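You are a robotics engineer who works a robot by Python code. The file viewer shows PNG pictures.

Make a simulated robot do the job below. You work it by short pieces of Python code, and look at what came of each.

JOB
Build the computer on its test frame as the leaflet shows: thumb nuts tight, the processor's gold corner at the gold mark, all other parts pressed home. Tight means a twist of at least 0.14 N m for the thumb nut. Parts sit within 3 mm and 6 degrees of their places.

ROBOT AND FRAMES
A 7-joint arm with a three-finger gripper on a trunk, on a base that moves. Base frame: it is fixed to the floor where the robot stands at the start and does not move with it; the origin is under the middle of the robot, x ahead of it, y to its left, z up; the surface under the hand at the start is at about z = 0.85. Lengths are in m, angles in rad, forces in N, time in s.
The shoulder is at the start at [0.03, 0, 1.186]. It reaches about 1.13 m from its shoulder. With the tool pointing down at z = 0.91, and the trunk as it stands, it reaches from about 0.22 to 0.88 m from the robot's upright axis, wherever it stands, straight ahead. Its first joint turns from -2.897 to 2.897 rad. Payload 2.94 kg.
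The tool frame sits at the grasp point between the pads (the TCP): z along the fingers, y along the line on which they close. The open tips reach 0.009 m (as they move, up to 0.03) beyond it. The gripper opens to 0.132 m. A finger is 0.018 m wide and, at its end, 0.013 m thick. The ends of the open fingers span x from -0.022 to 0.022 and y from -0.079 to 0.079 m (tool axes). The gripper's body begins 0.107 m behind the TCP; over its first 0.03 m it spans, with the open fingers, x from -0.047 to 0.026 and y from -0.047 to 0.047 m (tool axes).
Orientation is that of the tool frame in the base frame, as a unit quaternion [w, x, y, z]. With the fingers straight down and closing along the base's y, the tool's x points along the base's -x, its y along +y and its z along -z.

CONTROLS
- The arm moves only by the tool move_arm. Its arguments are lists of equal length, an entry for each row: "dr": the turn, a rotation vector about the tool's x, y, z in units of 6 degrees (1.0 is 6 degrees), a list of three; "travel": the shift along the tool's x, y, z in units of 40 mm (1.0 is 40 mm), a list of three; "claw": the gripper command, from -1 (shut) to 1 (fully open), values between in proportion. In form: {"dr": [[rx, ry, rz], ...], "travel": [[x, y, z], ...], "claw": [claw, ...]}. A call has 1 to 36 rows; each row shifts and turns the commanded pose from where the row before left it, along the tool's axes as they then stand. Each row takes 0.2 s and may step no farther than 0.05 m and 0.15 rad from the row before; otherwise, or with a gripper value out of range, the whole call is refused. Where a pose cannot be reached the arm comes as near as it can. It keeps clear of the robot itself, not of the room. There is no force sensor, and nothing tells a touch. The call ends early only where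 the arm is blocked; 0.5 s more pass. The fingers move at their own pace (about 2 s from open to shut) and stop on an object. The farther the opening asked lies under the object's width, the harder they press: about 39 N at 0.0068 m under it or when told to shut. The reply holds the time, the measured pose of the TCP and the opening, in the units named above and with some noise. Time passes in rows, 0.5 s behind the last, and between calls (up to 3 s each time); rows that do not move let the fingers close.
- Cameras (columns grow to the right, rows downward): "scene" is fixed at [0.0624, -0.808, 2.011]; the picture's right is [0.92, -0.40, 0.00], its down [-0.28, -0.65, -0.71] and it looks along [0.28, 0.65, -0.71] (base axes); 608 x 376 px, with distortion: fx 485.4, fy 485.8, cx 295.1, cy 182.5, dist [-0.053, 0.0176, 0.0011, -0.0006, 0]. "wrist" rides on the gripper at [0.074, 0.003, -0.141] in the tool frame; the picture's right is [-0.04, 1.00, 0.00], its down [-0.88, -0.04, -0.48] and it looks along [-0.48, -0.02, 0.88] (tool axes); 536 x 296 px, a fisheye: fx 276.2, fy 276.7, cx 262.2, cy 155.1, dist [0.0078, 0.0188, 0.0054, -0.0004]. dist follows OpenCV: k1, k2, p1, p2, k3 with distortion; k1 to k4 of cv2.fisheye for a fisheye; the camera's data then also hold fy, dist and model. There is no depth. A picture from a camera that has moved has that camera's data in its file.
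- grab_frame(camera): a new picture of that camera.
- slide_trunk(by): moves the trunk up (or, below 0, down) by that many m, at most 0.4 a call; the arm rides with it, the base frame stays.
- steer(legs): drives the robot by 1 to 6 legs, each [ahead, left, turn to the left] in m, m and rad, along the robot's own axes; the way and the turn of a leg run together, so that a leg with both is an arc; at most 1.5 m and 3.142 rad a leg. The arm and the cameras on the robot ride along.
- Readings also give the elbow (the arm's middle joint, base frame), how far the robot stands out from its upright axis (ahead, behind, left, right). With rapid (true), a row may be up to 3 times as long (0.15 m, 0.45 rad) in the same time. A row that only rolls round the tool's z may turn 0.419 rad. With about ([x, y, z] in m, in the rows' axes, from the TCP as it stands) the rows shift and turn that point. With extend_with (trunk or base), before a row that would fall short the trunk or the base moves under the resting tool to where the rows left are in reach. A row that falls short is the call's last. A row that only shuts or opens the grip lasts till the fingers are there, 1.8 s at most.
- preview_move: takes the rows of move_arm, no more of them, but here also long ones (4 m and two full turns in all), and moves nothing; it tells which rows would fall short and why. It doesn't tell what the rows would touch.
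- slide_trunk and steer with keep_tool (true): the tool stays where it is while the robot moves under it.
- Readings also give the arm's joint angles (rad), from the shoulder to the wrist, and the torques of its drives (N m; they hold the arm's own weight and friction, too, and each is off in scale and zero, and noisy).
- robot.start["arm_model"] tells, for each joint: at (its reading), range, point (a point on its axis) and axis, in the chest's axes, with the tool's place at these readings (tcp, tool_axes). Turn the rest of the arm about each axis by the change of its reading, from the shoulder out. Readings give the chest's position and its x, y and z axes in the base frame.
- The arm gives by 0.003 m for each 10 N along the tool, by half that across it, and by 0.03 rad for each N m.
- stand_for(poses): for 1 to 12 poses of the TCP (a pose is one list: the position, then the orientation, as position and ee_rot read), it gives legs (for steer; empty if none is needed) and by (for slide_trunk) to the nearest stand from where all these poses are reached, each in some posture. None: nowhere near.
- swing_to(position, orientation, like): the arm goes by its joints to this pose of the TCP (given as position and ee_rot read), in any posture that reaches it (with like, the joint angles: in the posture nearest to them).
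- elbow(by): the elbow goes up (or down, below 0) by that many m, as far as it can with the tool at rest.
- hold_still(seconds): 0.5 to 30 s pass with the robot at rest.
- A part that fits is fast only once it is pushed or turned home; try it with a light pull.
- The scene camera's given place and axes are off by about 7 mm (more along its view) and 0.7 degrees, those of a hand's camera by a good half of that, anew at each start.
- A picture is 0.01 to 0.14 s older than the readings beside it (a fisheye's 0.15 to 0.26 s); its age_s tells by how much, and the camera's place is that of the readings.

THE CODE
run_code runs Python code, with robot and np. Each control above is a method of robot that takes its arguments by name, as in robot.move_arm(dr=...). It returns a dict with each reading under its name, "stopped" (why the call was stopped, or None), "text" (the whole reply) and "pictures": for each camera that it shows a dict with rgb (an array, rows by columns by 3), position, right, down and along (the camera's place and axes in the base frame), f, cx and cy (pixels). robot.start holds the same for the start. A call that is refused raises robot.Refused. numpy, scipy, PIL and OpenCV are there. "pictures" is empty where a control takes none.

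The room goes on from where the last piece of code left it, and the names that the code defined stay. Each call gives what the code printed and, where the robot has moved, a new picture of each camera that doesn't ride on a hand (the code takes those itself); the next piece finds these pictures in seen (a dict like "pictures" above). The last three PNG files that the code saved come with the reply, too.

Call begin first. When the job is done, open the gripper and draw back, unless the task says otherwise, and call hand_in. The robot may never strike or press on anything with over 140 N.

Request:
begin()

```text
The code runs in /workdir/runs/start0.
time: 0.0
position: [0.4425, 0.1151, 1.1316]
ee_rot: [-0.001, 0.0, 1.0, -0.001]
opening: 0.1321
joint angles: [-0.269, -0.18, 0.473, 1.899, 0.0, 0.948, 0.269]
joint torques: [0.79, -16.0, -23.31, -12.02, 0.05, -0.03, -0.06]
elbow: [0.095, 0.0195, 1.6093]
trunk travel left (down, up): [-0.25, 0.29]
robot x, y, heading: [0.0044, 0.0011, 0.001]
stands out: [0.502, 0.27, 0.277, 0.27]
chest position: [0.0041, 0.0026, 1.1858]
chest axes: [[1.0, 0.0, -0.0029], [0.0, 1.0, -0.0016], [0.0029, 0.0016, 1.0]]
at 0 s; pictures: scene
```

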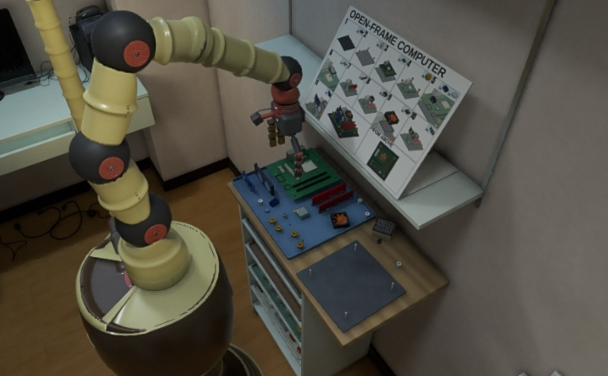

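```python
import numpy as np, cv2
from PIL import Image
s=robot.start
for k,v in s.items():
    if k not in('pictures',): print(k,v)
for c,p in s['pictures'].items():
    print(c,{k:v for k,v in p.items() if k!='rgb'})
r=robot.grab_frame(camera='wrist')
p=r['pictures']['wrist'];print({k:v for k,v in p.items() if k!='rgb'})
Image.fromarray(p['rgb']).resize((1072,592),Image.LANCZOS).save('w.png')
Image.fromarray(s['pictures']['scene']['rgb']).resize((1824,1128),Image.LANCZOS).save('s.png')
```

```text
stopped None
text time: 0.0
position: [0.4425, 0.1151, 1.1316]
ee_rot: [-0.001, 0.0, 1.0, -0.001]
opening: 0.1321
joint angles: [-0.269, -0.18, 0.473, 1.899, 0.0, 0.948, 0.269]
joint torques: [0.79, -16.0, -23.31, -12.02, 0.05, -0.03, -0.06]
elbow: [0.095, 0.0195, 1.6093]
trunk travel left (down, up): [-0.25, 0.29]
robot x, y, heading: [0.0044, 0.0011, 0.001]
stands out: [0.502, 0.27, 0.277, 0.27]
chest position: [0.0041, 0.0026, 1.1858]
chest axes: [[1.0, 0.0, -0.0029], [0.0, 1.0, -0.0016], [0.0029, 0.0016, 1.0]]
time 0.0
position [0.4425, 0.1151, 1.1316]
ee_rot [-0.001, 0.0, 1.0, -0.001]
opening 0.1321
joint angles [-0.269, -0.18, 0.473, 1.899, 0.0, 0.948, 0.269]
joint torques [0.79, -16.0, -23.31, -12.02, 0.05, -0.03, -0.06]
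elbow [0.095, 0.0195, 1.6093]
trunk travel left (down, up) [-0.25, 0.29]
robot x, y, heading [0.0044, 0.0011, 0.001]
stands out [0.502, 0.27, 0.277, 0.27]
chest position [0.0041, 0.0026, 1.1858]
chest axes [[1.0, 0.0, -0.0029], [0.0, 1.0, -0.0016], [0.0029, 0.0016, 1.0]]
arm_model {'at': [-0.2693, -0.18012, 0.47264, 1.89944, 0.0, 0.94789, 0.26913], 'range': [[-2.86234, 2.86234], [-1.46608, 2.05949], [-0.45379, 1.65806], [0.03491, 2.56563], [-2.86234, 2.86234], [-2.00713, 2.00713], [-3.00197, 3.00197]], 'point': [[0.0271, -0.0016, -0.1769], [0.0266, -0.0019, 0.0011], [-0.0126, -0.0129, 0.221], [0.0873, 0.0145, 0.4235], [0.2143, 0.0496, 0.3808], [0.4348, 0.1106, 0.2182], [0.4351, 0.1107, 0.1482]], 'axis': [[0.0029, 0.0016, -1.0], [-0.266, 0.964, 0.0008], [-0.266, 0.964, 0.0008], [-0.266, 0.964, 0.0008], [0.7856, 0.2173, -0.5793], [-0.266, 0.964, 0.0008], [0.0047, 0.0021, -1.0]], 'slides': [False, False, False, False, False, False, False], 'tcp': [0.4361, 0.1112, -0.0498], 'tool_axes': [[-1.0, -0.0001, -0.0047], [-0.0001, 1.0, 0.0021], [0.0047, 0.0021, -1.0]]}
scene {'position': array([ 0.0624, -0.808 ,  2.011 ]), 'right': array([ 0.9163, -0.4005,  0.    ]), 'down': array([-0.2826, -0.6466, -0.7086]), 'along': array([ 0.2838,  0.6492, -0.7057]), 'f': 485.4, 'cx': 295.1, 'cy': 182.5, 'fy': 485.8, 'dist': array([-0.053 ,  0.0176,  0.0011, -0.0006,  0.    ]), 'model': 'radial', 'age_s': 0.022}
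wrist {'position': array([0.37  , 0.118 , 1.2721]), 'right': array([ 0.0432,  0.9991, -0.0011]), 'down': array([ 0.8792, -0.0374,  0.475 ]), 'along': array([ 0.4746, -0.0215, -0.88  ]), 'f': 276.2, 'cx': 262.2, 'cy': 155.1, 'fy': 276.7, 'dist': array([ 0.0078,  0.0188,  0.0054, -0.0004]), 'model': 'fisheye', 'age_s': 0.197}
{'position': array([0.37  , 0.118 , 1.2721]), 'right': array([ 0.0432,  0.9991, -0.0011]), 'down': array([ 0.8792, -0.0374,  0.475 ]), 'along': array([ 0.4746, -0.0215, -0.88  ]), 'f': 276.2, 'cx': 262.2, 'cy': 155.1, 'fy': 276.7, 'dist': array([ 0.0078,  0.0188,  0.0054, -0.0004]), 'model': 'fisheye', 'age_s': 0.197}
at 0 s; pictures: w.png, s.png
```

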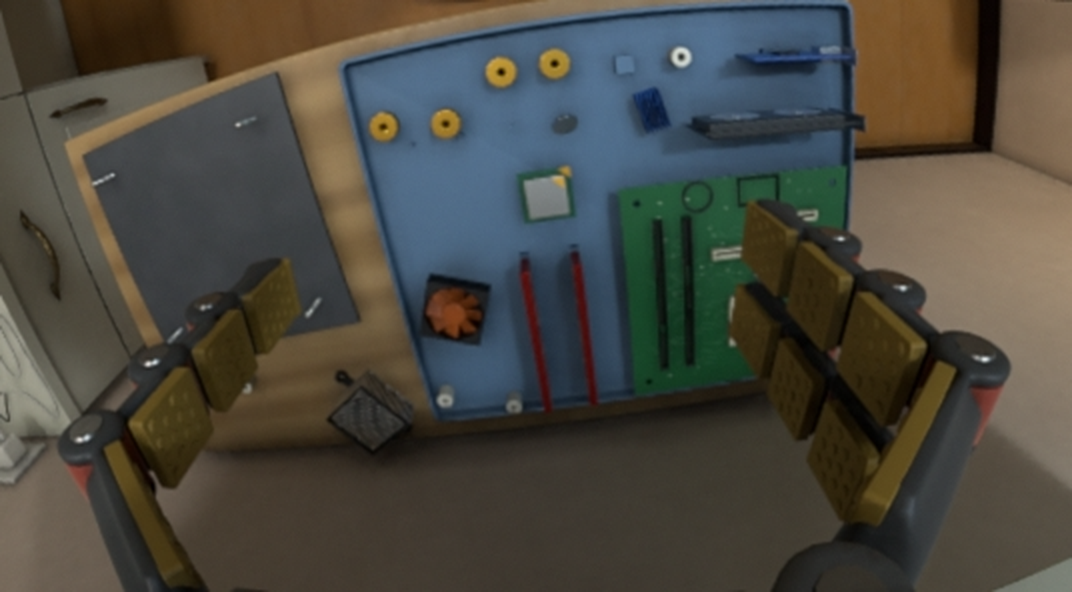

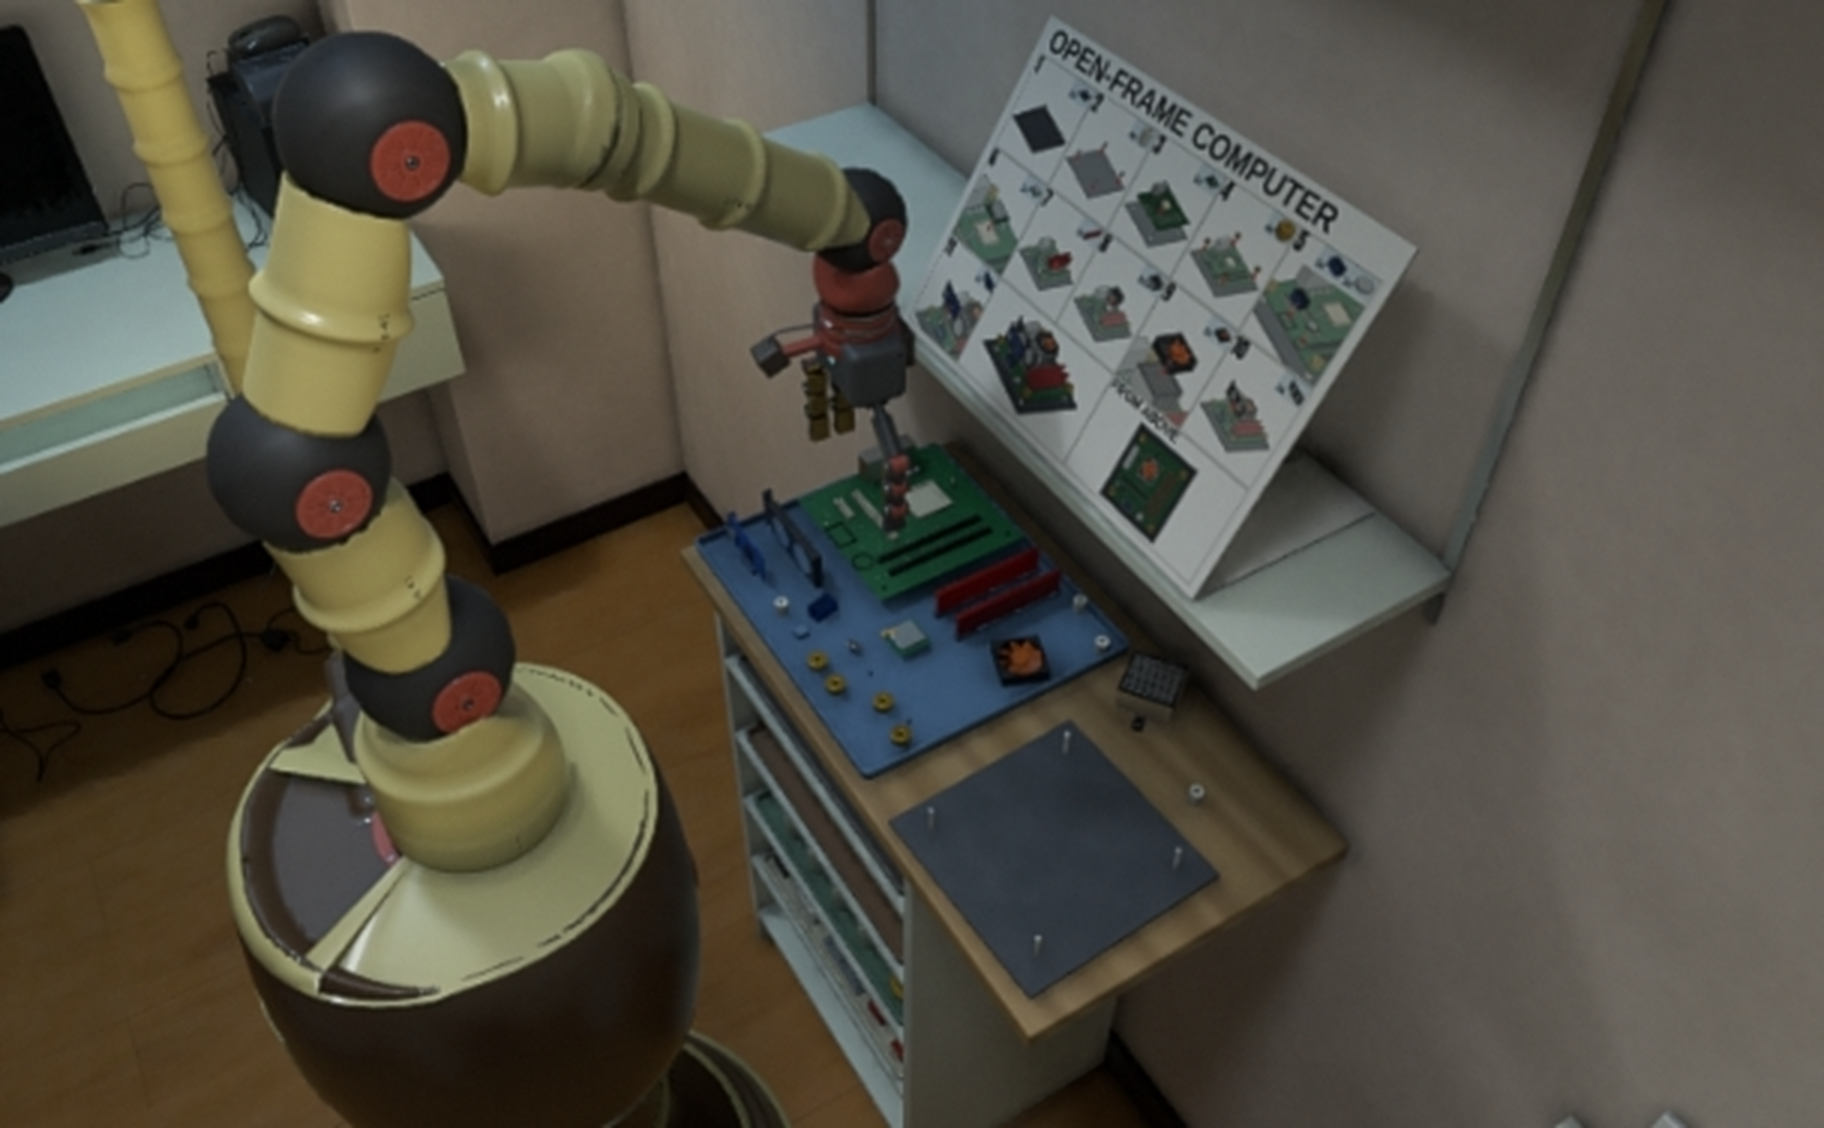

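```python
lib = r'''
import numpy as np, cv2, time, pickle
from PIL import Image
from scipy.spatial.transform import Rotation as Rot
np.set_printoptions(precision=4,suppress=True,linewidth=160)
def q2R(q): return Rot.from_quat([q[1],q[2],q[3],q[0]]).as_matrix()
def R2q(R):
    q=Rot.from_matrix(R).as_quat(); return [float(q[3]),float(q[0]),float(q[1]),float(q[2])]
def Rz(d): return Rot.from_euler('z',d,degrees=True).as_matrix()
def Ry(d): return Rot.from_euler('y',d,degrees=True).as_matrix()
def Rx(d): return Rot.from_euler('x',d,degrees=True).as_matrix()
R0=np.diag([-1.,1,-1])
def Rd(yaw=0,pitch=0,roll=0):
    "down; pitch>0 points the fingers forward (away from the camera side)"
    return Rz(yaw)@Ry(-pitch)@Rx(roll)@R0
S=dict(last=None,claw=1.0,cp=None,cR=None)
def upd(r):
    S['last']=r; return r
def meas(r=None):
    r=r or S['last']; return np.array(r['position']),q2R(r['ee_rot'])
def rows_between(p0,Ra,p1,Rb,step=0.03,astep=0.12):
    rv=Rot.from_matrix(Ra.T@Rb).as_rotvec()
    n=int(max(1,np.ceil(np.linalg.norm(p1-p0)/step-1e-9),np.ceil(np.linalg.norm(rv)/astep-1e-9)))
    dr=[];tr=[];R=Ra.copy();dR=Rot.from_rotvec(rv/n).as_matrix()
    for i in range(n):
        tr.append((R.T@((p1-p0)/n)/0.04).tolist()); dr.append((rv/n/np.radians(6)).tolist()); R=R@dR
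    return dr,tr
def show(r,tag=''):
    p,R=meas(r)
    e=''
    if S['cp'] is not None:
        e=' err mm %s deg %s'%(np.round((p-S['cp'])*1000,1),np.round(np.degrees(Rot.from_matrix(R@S['cR'].T).as_rotvec()),2))
    print(tag,'t=%.0f'%r['time'],'p',p,'open',r['opening'],e,'STOP '+str(r['stopped']) if r['stopped'] else '')
'''
open('lib.py','w').write(lib); exec(lib)
r=upd(robot.grab_frame(camera='wrist')); print(r.keys())
p,R=meas()
dr,tr=rows_between(p,R,np.array([0.40,0.05,1.30]),Rd(0,35))
print(len(dr))
pv=robot.preview_move(dr=dr,travel=tr,claw=[1]*len(dr)); print(pv['text'])
```

```text
dict_keys(['stopped', 'text', 'taken', 'pictures'])
Traceback (most recent call last):
  File "code2", line 38, in <module>
    p,R=meas()
        ~~~~^^
KeyError: 'position'
at 0 s; pictures: none, as the robot has not moved
```

```python
print(r['text'], r['taken'])
r=upd(robot.hold_still(seconds=0.5))
p,R=meas()
dr,tr=rows_between(p,R,np.array([0.40,0.05,1.30]),Rd(0,35))
print(len(dr), Rd(0,35))
pv=robot.preview_move(dr=dr,travel=tr,claw=[1]*len(dr)); print(pv['text'])
```

```text
taken 
7 [[-0.8192  0.      0.5736]
 [ 0.      1.      0.    ]
 [-0.5736  0.     -0.8192]]
every row is in reach
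at 1 s; pictures: scene
```

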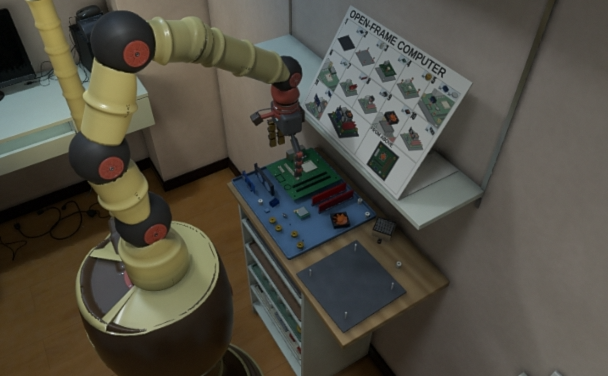

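```python
lib2 = r'''
def setcmd():
    S['cp'],S['cR']=meas()
def rows_call(dr,tr,cl,quiet=False,tag='',**kw):
    r=None
    for i in range(0,len(dr),36):
        r=upd(robot.move_arm(dr=dr[i:i+36],travel=tr[i:i+36],claw=cl[i:i+36],**kw))
        if r['stopped']: break
    return r
def go(p=None,R=None,claw=None,step=0.03,astep=0.12,quiet=False,tag='',extra=0):
    p=S['cp'].copy() if p is None else np.array(p,float); R=S['cR'].copy() if R is None else R
    if claw is not None: S['claw']=claw
    dr,tr=rows_between(S['cp'],S['cR'],p,R,step,astep)
    dr+= [[0,0,0]]*extra; tr+=[[0,0,0]]*extra
    r=rows_call(dr,tr,[S['claw']]*len(dr))
    S['cp'],S['cR']=p,R
    if not quiet or r['stopped']: show(r,tag)
    if r['stopped']: print(r['text']); setcmd()
    return r
def grab(cam='wrist'):
    return robot.grab_frame(camera=cam)['pictures'][cam]
def save(a,name,s=1):
    im=Image.fromarray(np.clip(a,0,255).astype(np.uint8))
    if s!=1: im=im.resize((int(im.width*s),int(im.height*s)),Image.BICUBIC)
    im.save(name)
def camR(c): return np.stack([c['right'],c['down'],c['along']],1)
def proj(c,P):
    P=np.asarray(P,float); sh=P.shape[:-1]
    X=(P.reshape(-1,3)-c['position'])@camR(c)
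    d=c['dist']
    if c['model']=='fisheye':
        r=np.hypot(X[:,0],X[:,1])+1e-12; th=np.arctan2(r,X[:,2])
        td=th*(1+d[0]*th**2+d[1]*th**4+d[2]*th**6+d[3]*th**8)
        u=X[:,0]/r*td; v=X[:,1]/r*td
    else:
        x=X[:,0]/X[:,2];y=X[:,1]/X[:,2];r2=x*x+y*y
        k=1+d[0]*r2+d[1]*r2**2+d[4]*r2**3
        u=x*k+2*d[2]*x*y+d[3]*(r2+2*x*x); v=y*k+d[2]*(r2+2*y*y)+2*d[3]*x*y
    return np.stack([u*c['f']+c['cx'],v*c['fy']+c['cy']],-1).reshape(sh+(2,))
def ray(c,uv):
    uv=np.asarray(uv,float); sh=uv.shape[:-1]; uv=uv.reshape(-1,2); d=c['dist']
    x=(uv[:,0]-c['cx'])/c['f']; y=(uv[:,1]-c['cy'])/c['fy']
    if c['model']=='fisheye':
        td=np.hypot(x,y)+1e-12; th=td.copy()
        for i in range(20): th=td/(1+d[0]*th**2+d[1]*th**4+d[2]*th**6+d[3]*th**8)
        X=np.stack([x/td*np.sin(th),y/td*np.sin(th),np.cos(th)],1)
    else:
        K=np.array([[c['f'],0,c['cx']],[0,c['fy'],c['cy']],[0,0,1]])
        n=cv2.undistortPoints(uv.reshape(-1,1,2),K,np.array(d)).reshape(-1,2)
        X=np.c_[n,np.ones(len(n))]; X/=np.linalg.norm(X,axis=1)[:,None]
    return (X@camR(c).T).reshape(sh+(3,))
def onz(c,uv,z):
    d=ray(c,uv); t=(z-c['position'][2])/d[...,2]; return c['position']+d*t[...,None]
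def tri(cs,uvs):
    A=np.zeros((3,3));b=np.zeros(3)
    for c,uv in zip(cs,uvs):
        d=ray(c,uv);M=np.eye(3)-np.outer(d,d);A+=M;b+=M@c['position']
    P=np.linalg.solve(A,b)
    return P,[np.round(proj(c,P)-uv,1) for c,uv in zip(cs,uvs)]
def plane_view(c,o,ex,ey,w,h,res):
    "picture of the plane through o (centre), ex to the right, ey down"
    u=(np.arange(int(round(w/res)))-(round(w/res)-1)/2)*res; v=(np.arange(int(round(h/res)))-(round(h/res)-1)/2)*res
    P=np.array(o)+u[None,:,None]*np.array(ex)+v[:,None,None]*np.array(ey)
    m=proj(c,P).astype(np.float32)
    return cv2.remap(c['rgb'],m[...,0],m[...,1],cv2.INTER_CUBIC)
def up(c,name='w.png',s=2.5): save(c['rgb'][::-1,::-1],name,s)
'''
open('lib2.py','w').write(lib2); exec(lib2)
S['cp']=np.array([0.4425,0.1151,1.1316]);S['cR']=R0.copy()
r=go([0.40,0.05,1.30],Rd(0,35))
print(r['text'])
c=grab();up(c); L0=c
```

```text
t=3 p [0.3996 0.0489 1.3018] open 0.1321  err mm [-0.4 -1.1  1.8] deg [0.04 0.2  0.25] 
time: 3.1
position: [0.3996, 0.0489, 1.3018]
ee_rot: [0.299, -0.002, 0.954, 0.001]
opening: 0.1321
joint angles: [-0.216, -0.726, 0.354, 2.175, -0.176, 0.749, 0.307]
joint torques: [0.97, -0.29, -16.35, -14.52, -0.04, -1.82, 0.01]
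elbow: [-0.1571, -0.038, 1.5768]
joints allow a turn about the tool's z of: [2.618, -3.316]
trunk travel left (down, up): [-0.25, 0.29]
robot x, y, heading: [0.0044, 0.0011, 0.001]
stands out: [0.422, 0.27, 0.276, 0.27]
chest position: [0.0003, 0.0019, 1.1862]
chest axes: [[1.0, 0.0, -0.0005], [0.0, 1.0, -0.0009], [0.0005, 0.0009, 1.0]]
at 3 s; pictures: scene, w.png
```

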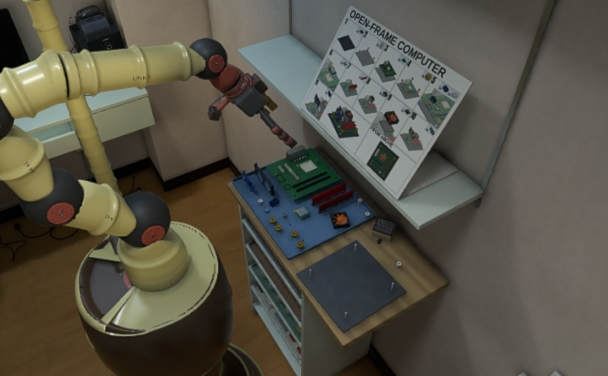

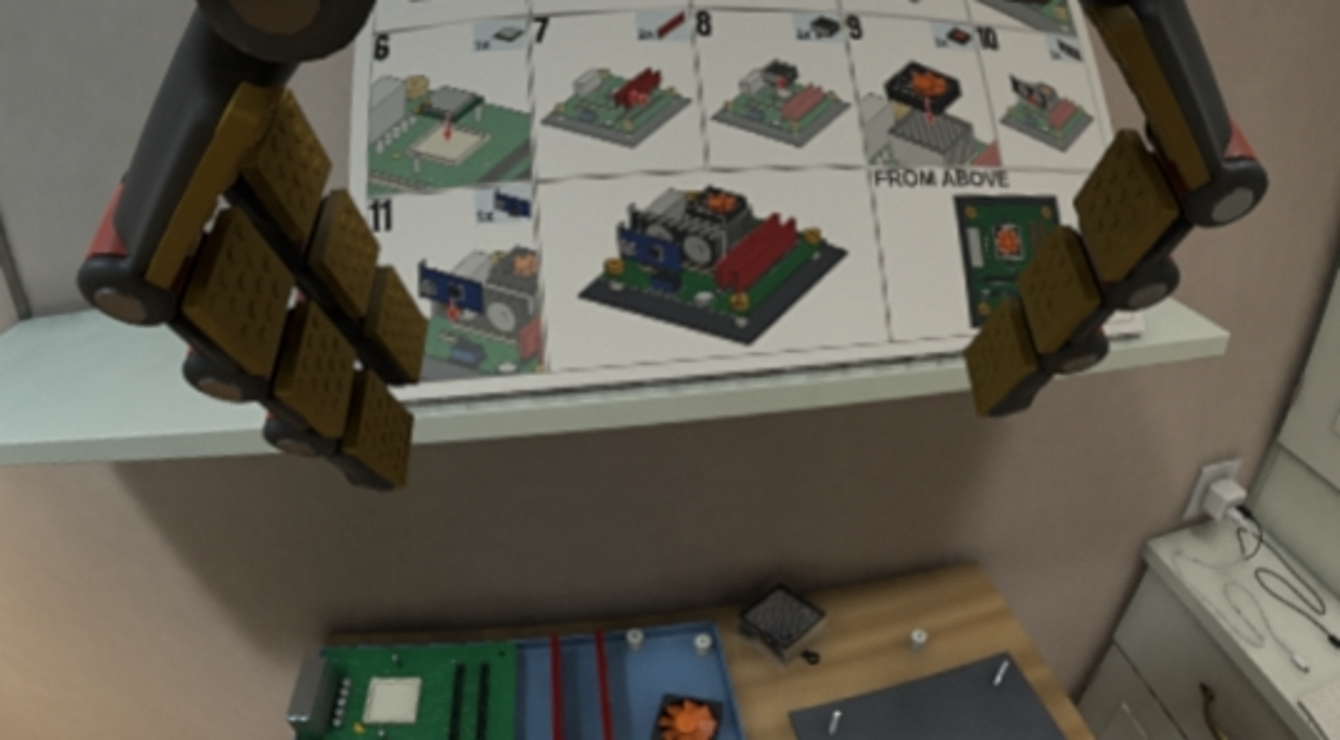

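```python
def fl(x,y,s=2.5): return np.array([535-((x+.5)/s-.5),295-((y+.5)/s-.5)])
def sc(x,y,s=3): return np.array([(x+.5)/s-.5,(y+.5)/s-.5])
SC=robot.start['pictures']['scene']
for n,a,b in [('bottom',fl(890,340),sc(1068,463)),('fan9',fl(930,86),sc(1177,350)),('fanfinal',fl(722,203),sc(1045,344)),('above',fl(1008,241),sc(1150,469)),('shelfcorner',fl(1228,335),sc(1256,681)),('ram7',fl(640,90),sc(1060,263)),('spacer',fl(918,636),sc(1196,791)),('tablecorner',fl(977,563),sc(1348,848))]:
    print(n,tri([L0,SC],[a,b]))
```

```text
bottom (array([ 0.5522, -0.0562,  1.2289]), [array([-0.5, -0.8]), array([ 0.2, -0.4])])
fan9 (array([ 0.615 , -0.09  ,  1.3472]), [array([-0.4, -0.5]), array([ 0.1, -0.4])])
fanfinal (array([0.5682, 0.024 , 1.292 ]), [array([-2. , -2.8]), array([ 0.1, -1.6])])
above (array([ 0.5797, -0.1284,  1.2715]), [array([-0.4, -0.6]), array([ 0.1, -0.4])])
shelfcorner (array([ 0.5693, -0.3047,  1.2168]), [array([ 0., -0.]), array([0., 0.])])
ram7 (array([0.5959, 0.0598, 1.3423]), [array([-2.5, -3.1]), array([-0.3, -1.9])])
spacer (array([ 0.6647, -0.1722,  0.86  ]), [array([0.2, 0.5]), array([-0.3,  0.4])])
tablecorner (array([ 0.7698, -0.2783,  0.8434]), [array([0.3, 0.7]), array([-0.4,  0.7])])
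at 3 s; pictures: none, as the robot has not moved
```

```python
P=np.array([[0.5522,-0.0562,1.2289],[0.615,-0.09,1.3472],[0.5797,-0.1284,1.2715],[0.5959,0.0598,1.3423],[0.5682,0.024,1.292]])
o=P.mean(0);n=np.linalg.svd(P-o)[2][2]; n*=-np.sign(n[0]); print(o,n,(P-o)@n)
ex=np.cross([0,0,1],n);ex/=np.linalg.norm(ex); ey=np.cross(ex,n); print(ex,ey)
LP=(o,n,ex,ey)
def onplane(c,uv,o,n):
    d=ray(c,uv);return c['position']+d*((o-c['position'])@n/(d@n))
for a in [(1050,17),(1417,247),(1193,597)]:
    q=onplane(SC,sc(*a),o,n);print(q,(q-o)@ex,(q-o)@ey)
CAM=np.array([0.074,0.003,-0.141])
def look_pose(target,dist,R):
    al=R@np.array([-0.48,-0.02,0.88]);al/=np.linalg.norm(al)
    return target-al*dist-R@CAM
yaw=np.degrees(np.arctan2(-n[1],-n[0]));print(yaw)
R=Rd(yaw,36)
for u,v in [(0,0),(-0.13,-0.15),(0.17,-0.15)]:
    p=look_pose(o+u*ex+v*ey,0.23,R);print(p,(p-o)@n)
```

```text
[ 0.5822 -0.0382  1.2964] [-0.8838 -0.11    0.4547] [-0.0022 -0.0002  0.0008 -0.002   0.0035]
[ 0.1235 -0.9923  0.    ] [-0.4512 -0.0562 -0.8906]
[0.6482 0.1946 1.4809] -0.2228401861078329 -0.2072274732034345
[ 0.7016 -0.2094  1.4871] 0.1847168425475179 -0.21413893878809742
[ 0.5676 -0.2216  1.2236] 0.18026794181387865 0.08174855621336855
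7.096609668093023
[ 0.5175 -0.0446  1.3244] 0.07063256911920303
[0.5691 0.0928 1.458 ] 0.07063256911920303
[ 0.6062 -0.2049  1.458 ] 0.07063256911920297
at 3 s; pictures: none, as the robot has not moved
```

```python
LV={}
R=Rd(yaw,36)
go([0.42,0.08,1.42],R)
for i,(u,v) in enumerate([(-0.15,-0.15),(-0.02,-0.15),(0.11,-0.15)]):
    t=o+u*ex+v*ey
    go(look_pose(t,0.215,R),R)
    robot.hold_still(seconds=0.5)
    c=grab();LV[(u,v)]=c
    save(plane_view(c,t,ex,ey,0.24,0.14,0.00018),f'l{i}.png')
```

```text
t=4 p [0.4208 0.0789 1.4233] open 0.1321  err mm [ 0.8 -1.1  3.3] deg [-0.03  0.18  0.01] 
 t=6 p [0.5773 0.1127 1.453 ] open 0.1321  err mm [-2.8 -1.3  1.4] deg [-0.04  0.29  0.01] 
 t=8 p [ 0.5939 -0.0166  1.4537] open 0.1321  err mm [-2.3 -1.6  2.1] deg [0.19 0.19 0.08] 
 t=11 p [ 0.6121 -0.1461  1.4539] open 0.1321  err mm [-0.2 -2.1  2.3] deg [0.19 0.19 0.08]
at 11 s; pictures: scene, l0.png, l1.png, l2.png
```

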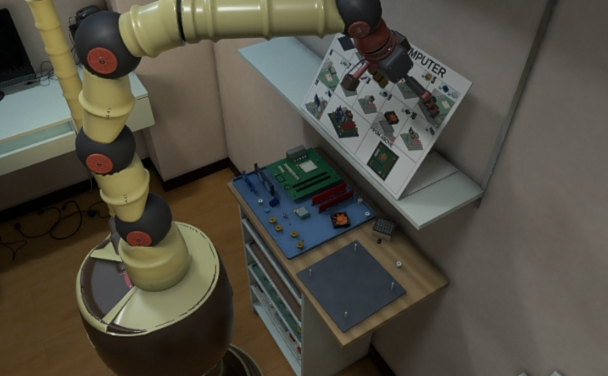

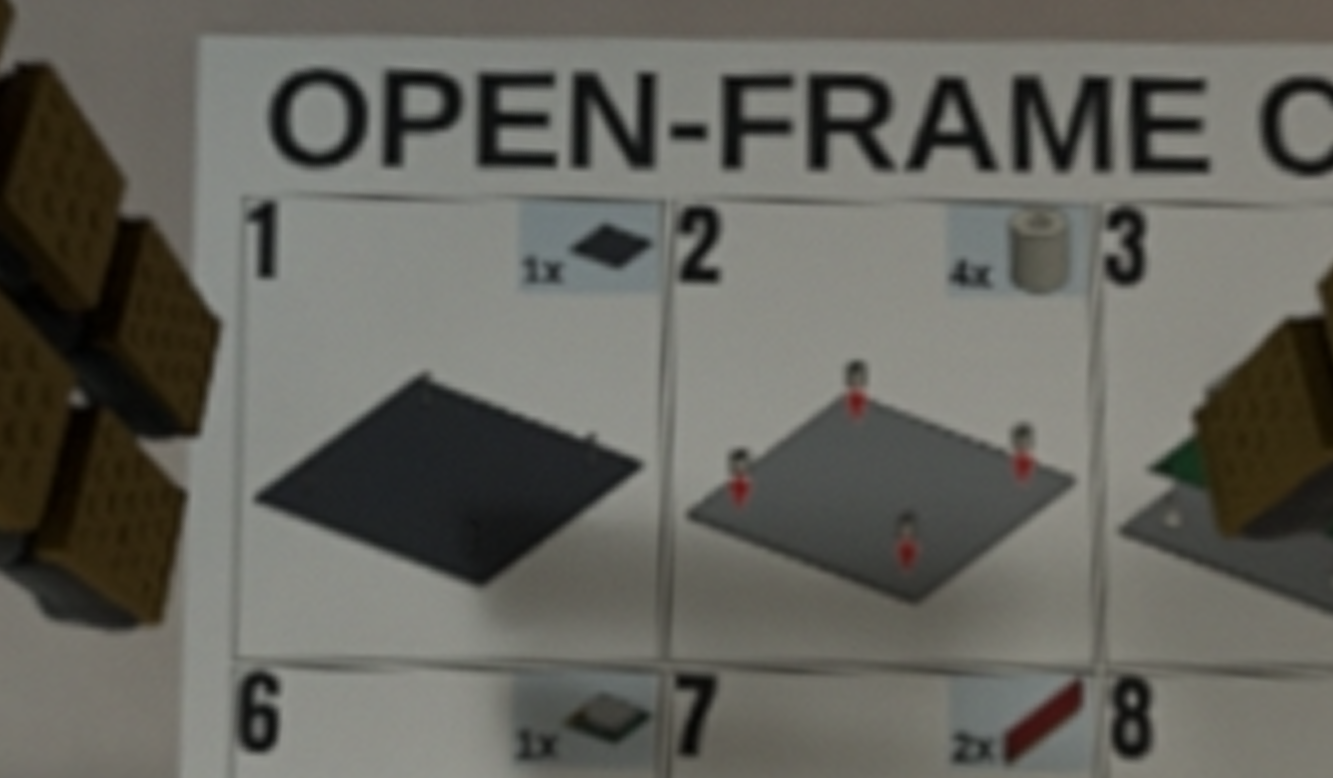

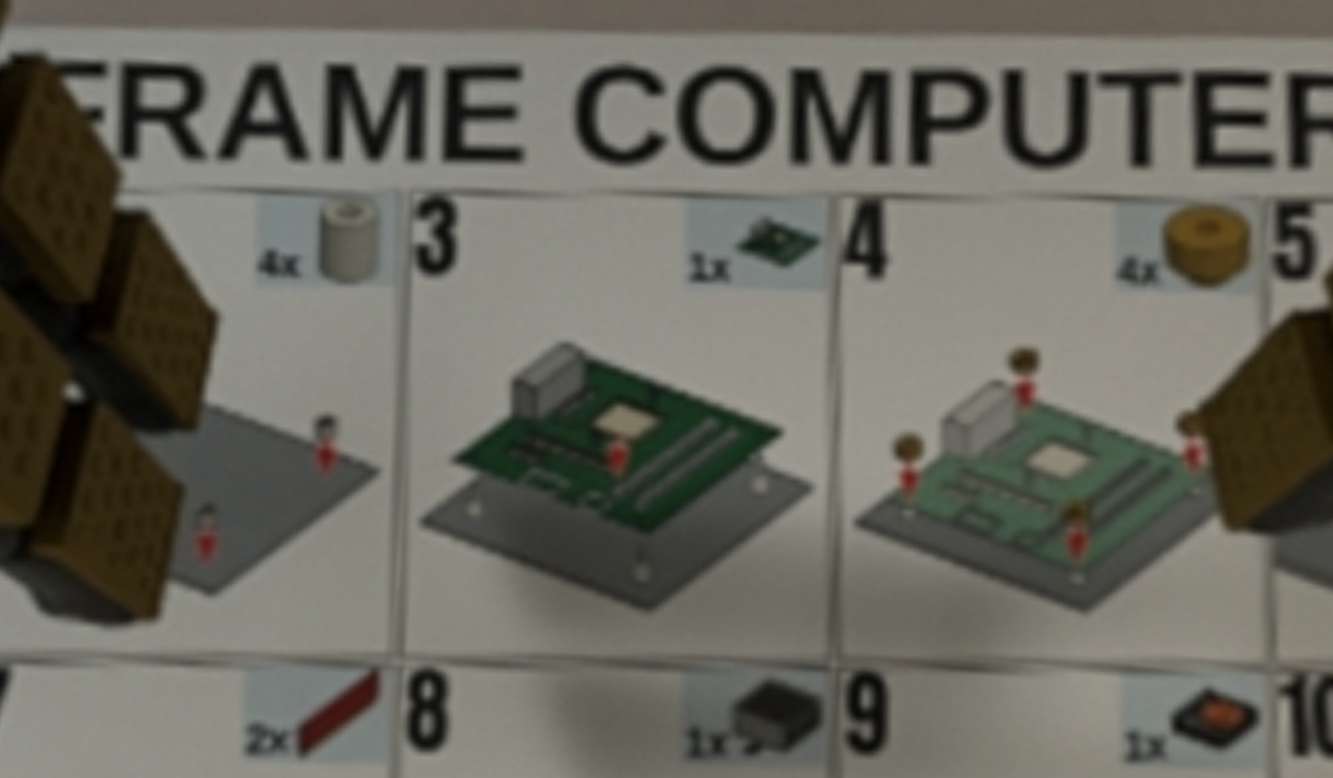

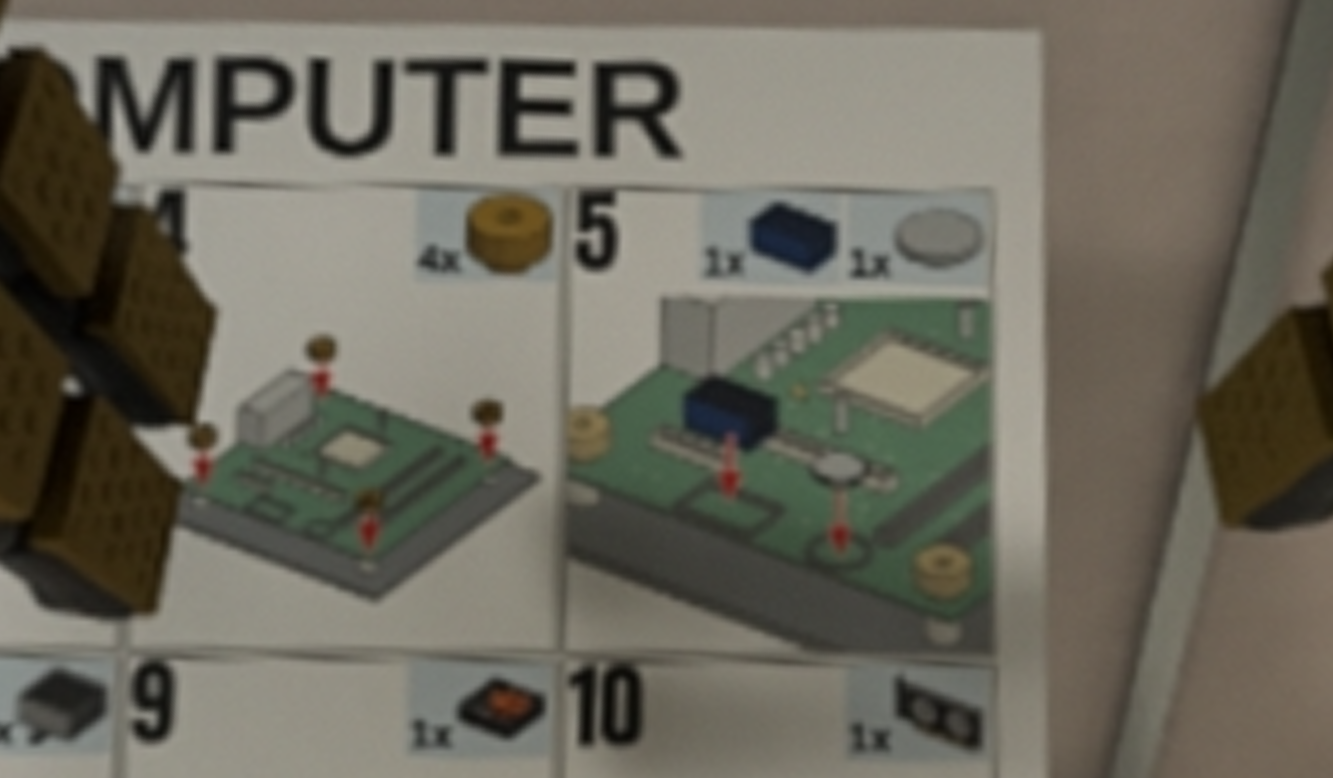

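```python
def grabn(n=4):
    cs=[grab() for i in range(n)]
    c=dict(cs[-1]); c['rgb']=np.mean([k['rgb'].astype(np.float32) for k in cs],0)
    for k in ('position','right','down','along'): c[k]=np.mean([q[k] for q in cs],0)
    return c
for i,(u,v) in enumerate([(0.11,-0.05),(-0.02,-0.05),(-0.15,-0.05)]):
    t=o+u*ex+v*ey
    go(look_pose(t,0.205,R),R)
    robot.hold_still(seconds=0.5)
    c=grabn();LV[(u,v)]=c
    save(plane_view(c,t,ex,ey,0.19,0.11,0.00013)*1.4,f'l{i}.png')
```

```text
t=13 p [ 0.5751 -0.1495  1.3595] open 0.1321  err mm [-1.  -0.8  1.3] deg [0.15 0.16 0.19] 
 t=16 p [ 0.5589 -0.0223  1.3612] open 0.1321  err mm [-1.2 -2.6  3. ] deg [0.09 0.04 0.05] 
 t=18 p [0.5422 0.1068 1.3602] open 0.1321  err mm [-1.8 -2.5  2. ] deg [-0.1   0.18 -0.14]
at 18 s; pictures: scene, l0.png, l1.png, l2.png
```

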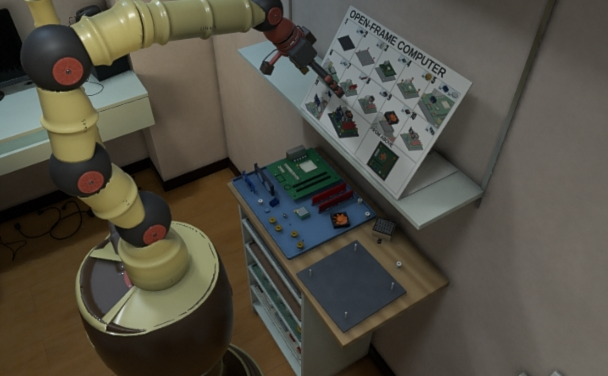

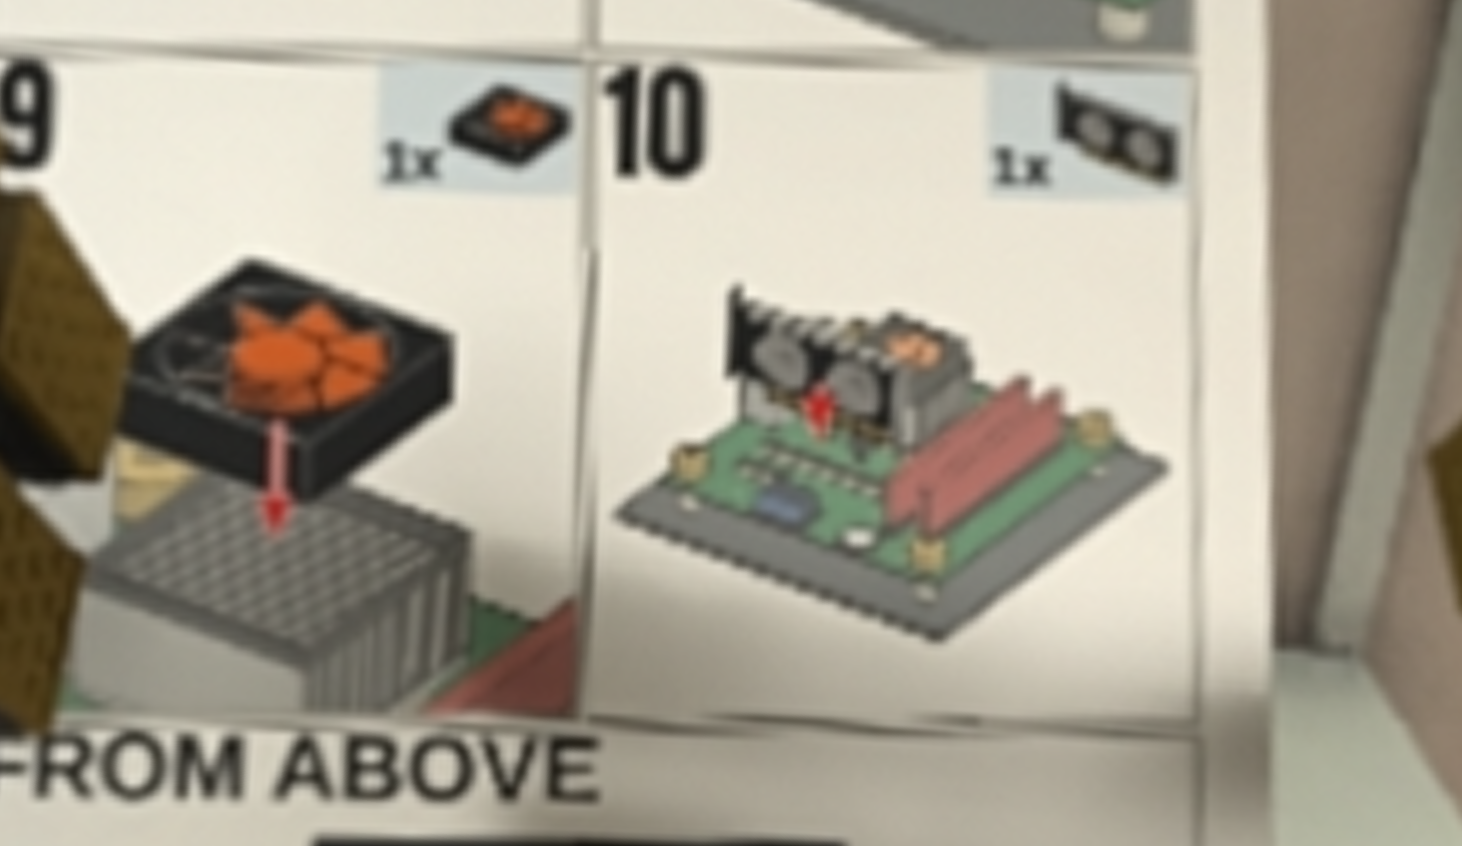

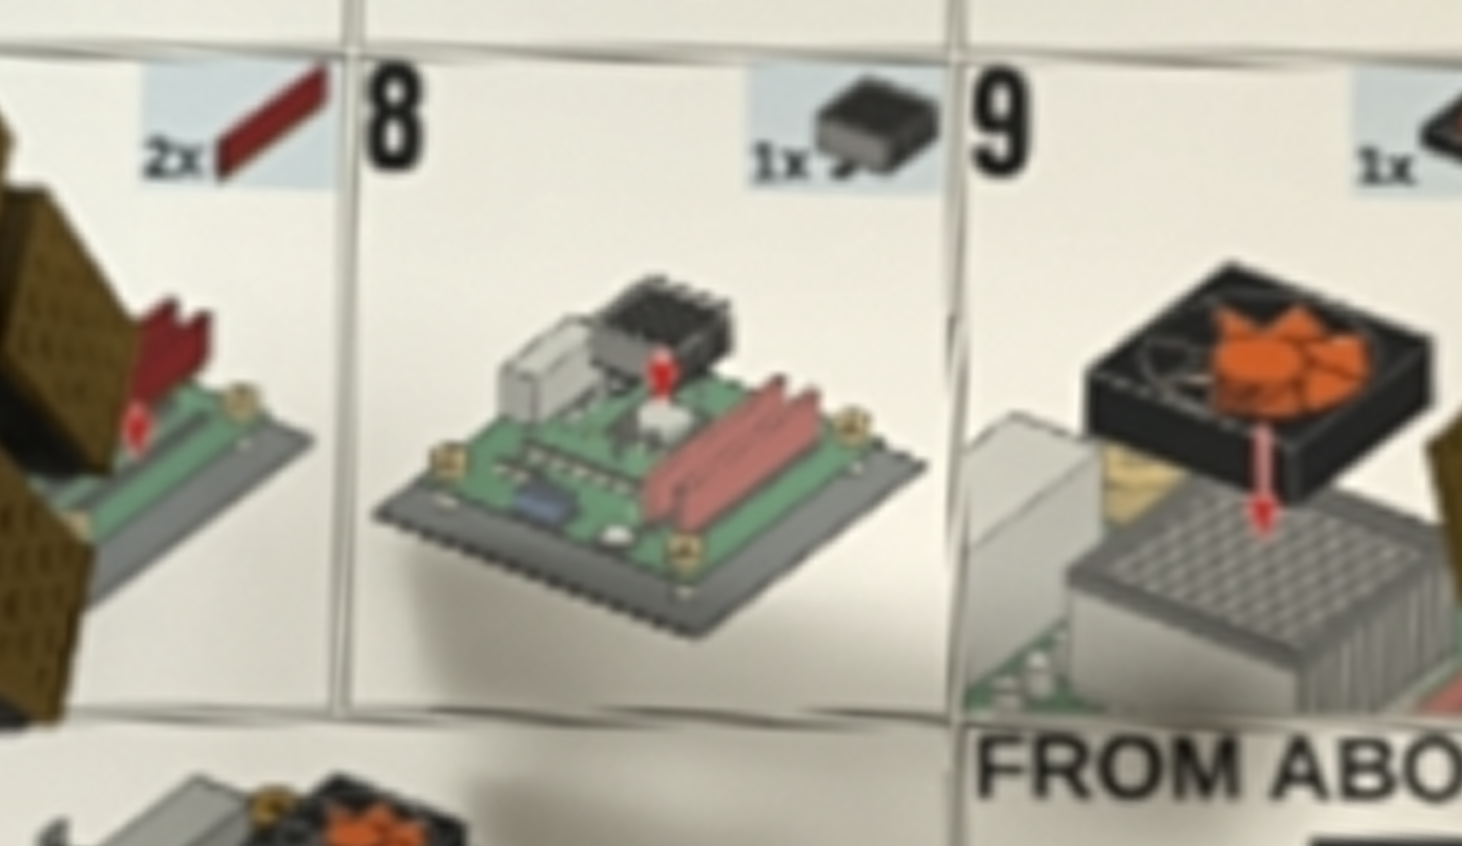

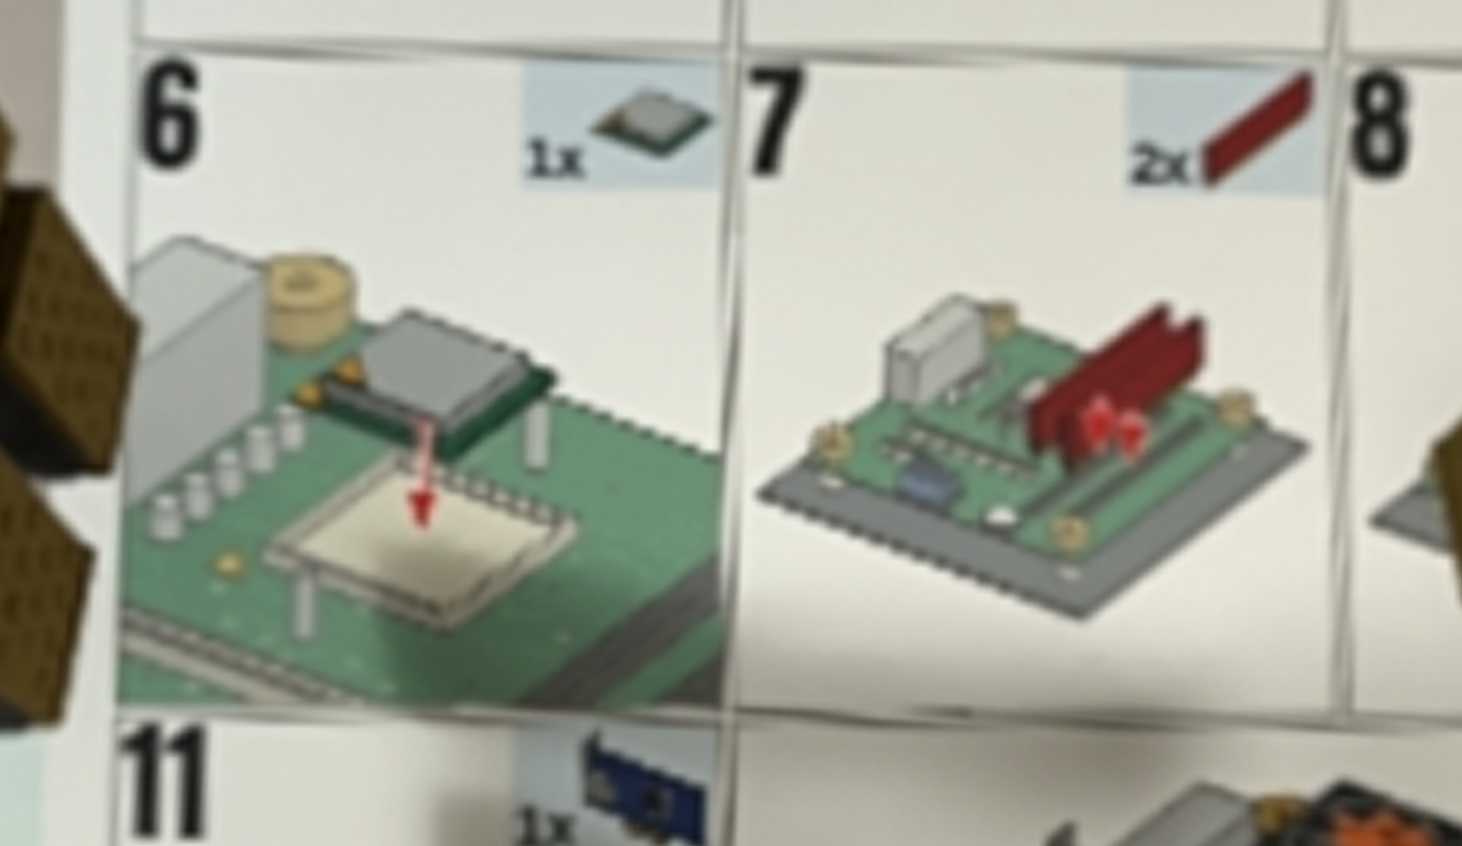

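```python
for i,(u,v) in enumerate([(-0.17,0.025),(-0.06,0.025),(0.09,0.025)]):
    t=o+u*ex+v*ey
    go(look_pose(t,0.205,R),R)
    robot.hold_still(seconds=0.5)
    c=grabn();LV[(u,v)]=c
    save(plane_view(c,t+0.005*ey,ex,ey,0.17,0.11,0.00012)*1.5,f'l{i}.png')
```

```text
t=19 p [0.5059 0.1231 1.2929] open 0.1321  err mm [-1.8 -1.9  1.5] deg [-0.02  0.04  0.01] 
 t=21 p [0.5202 0.0137 1.2939] open 0.1321  err mm [-1.1 -2.1  2.5] deg [0.08 0.19 0.04] 
 t=24 p [ 0.5382 -0.1357  1.2924] open 0.1321  err mm [-1.6 -2.7  1. ] deg [ 0.11  0.19 -0.06]
at 24 s; pictures: scene, l0.png, l1.png, l2.png
```

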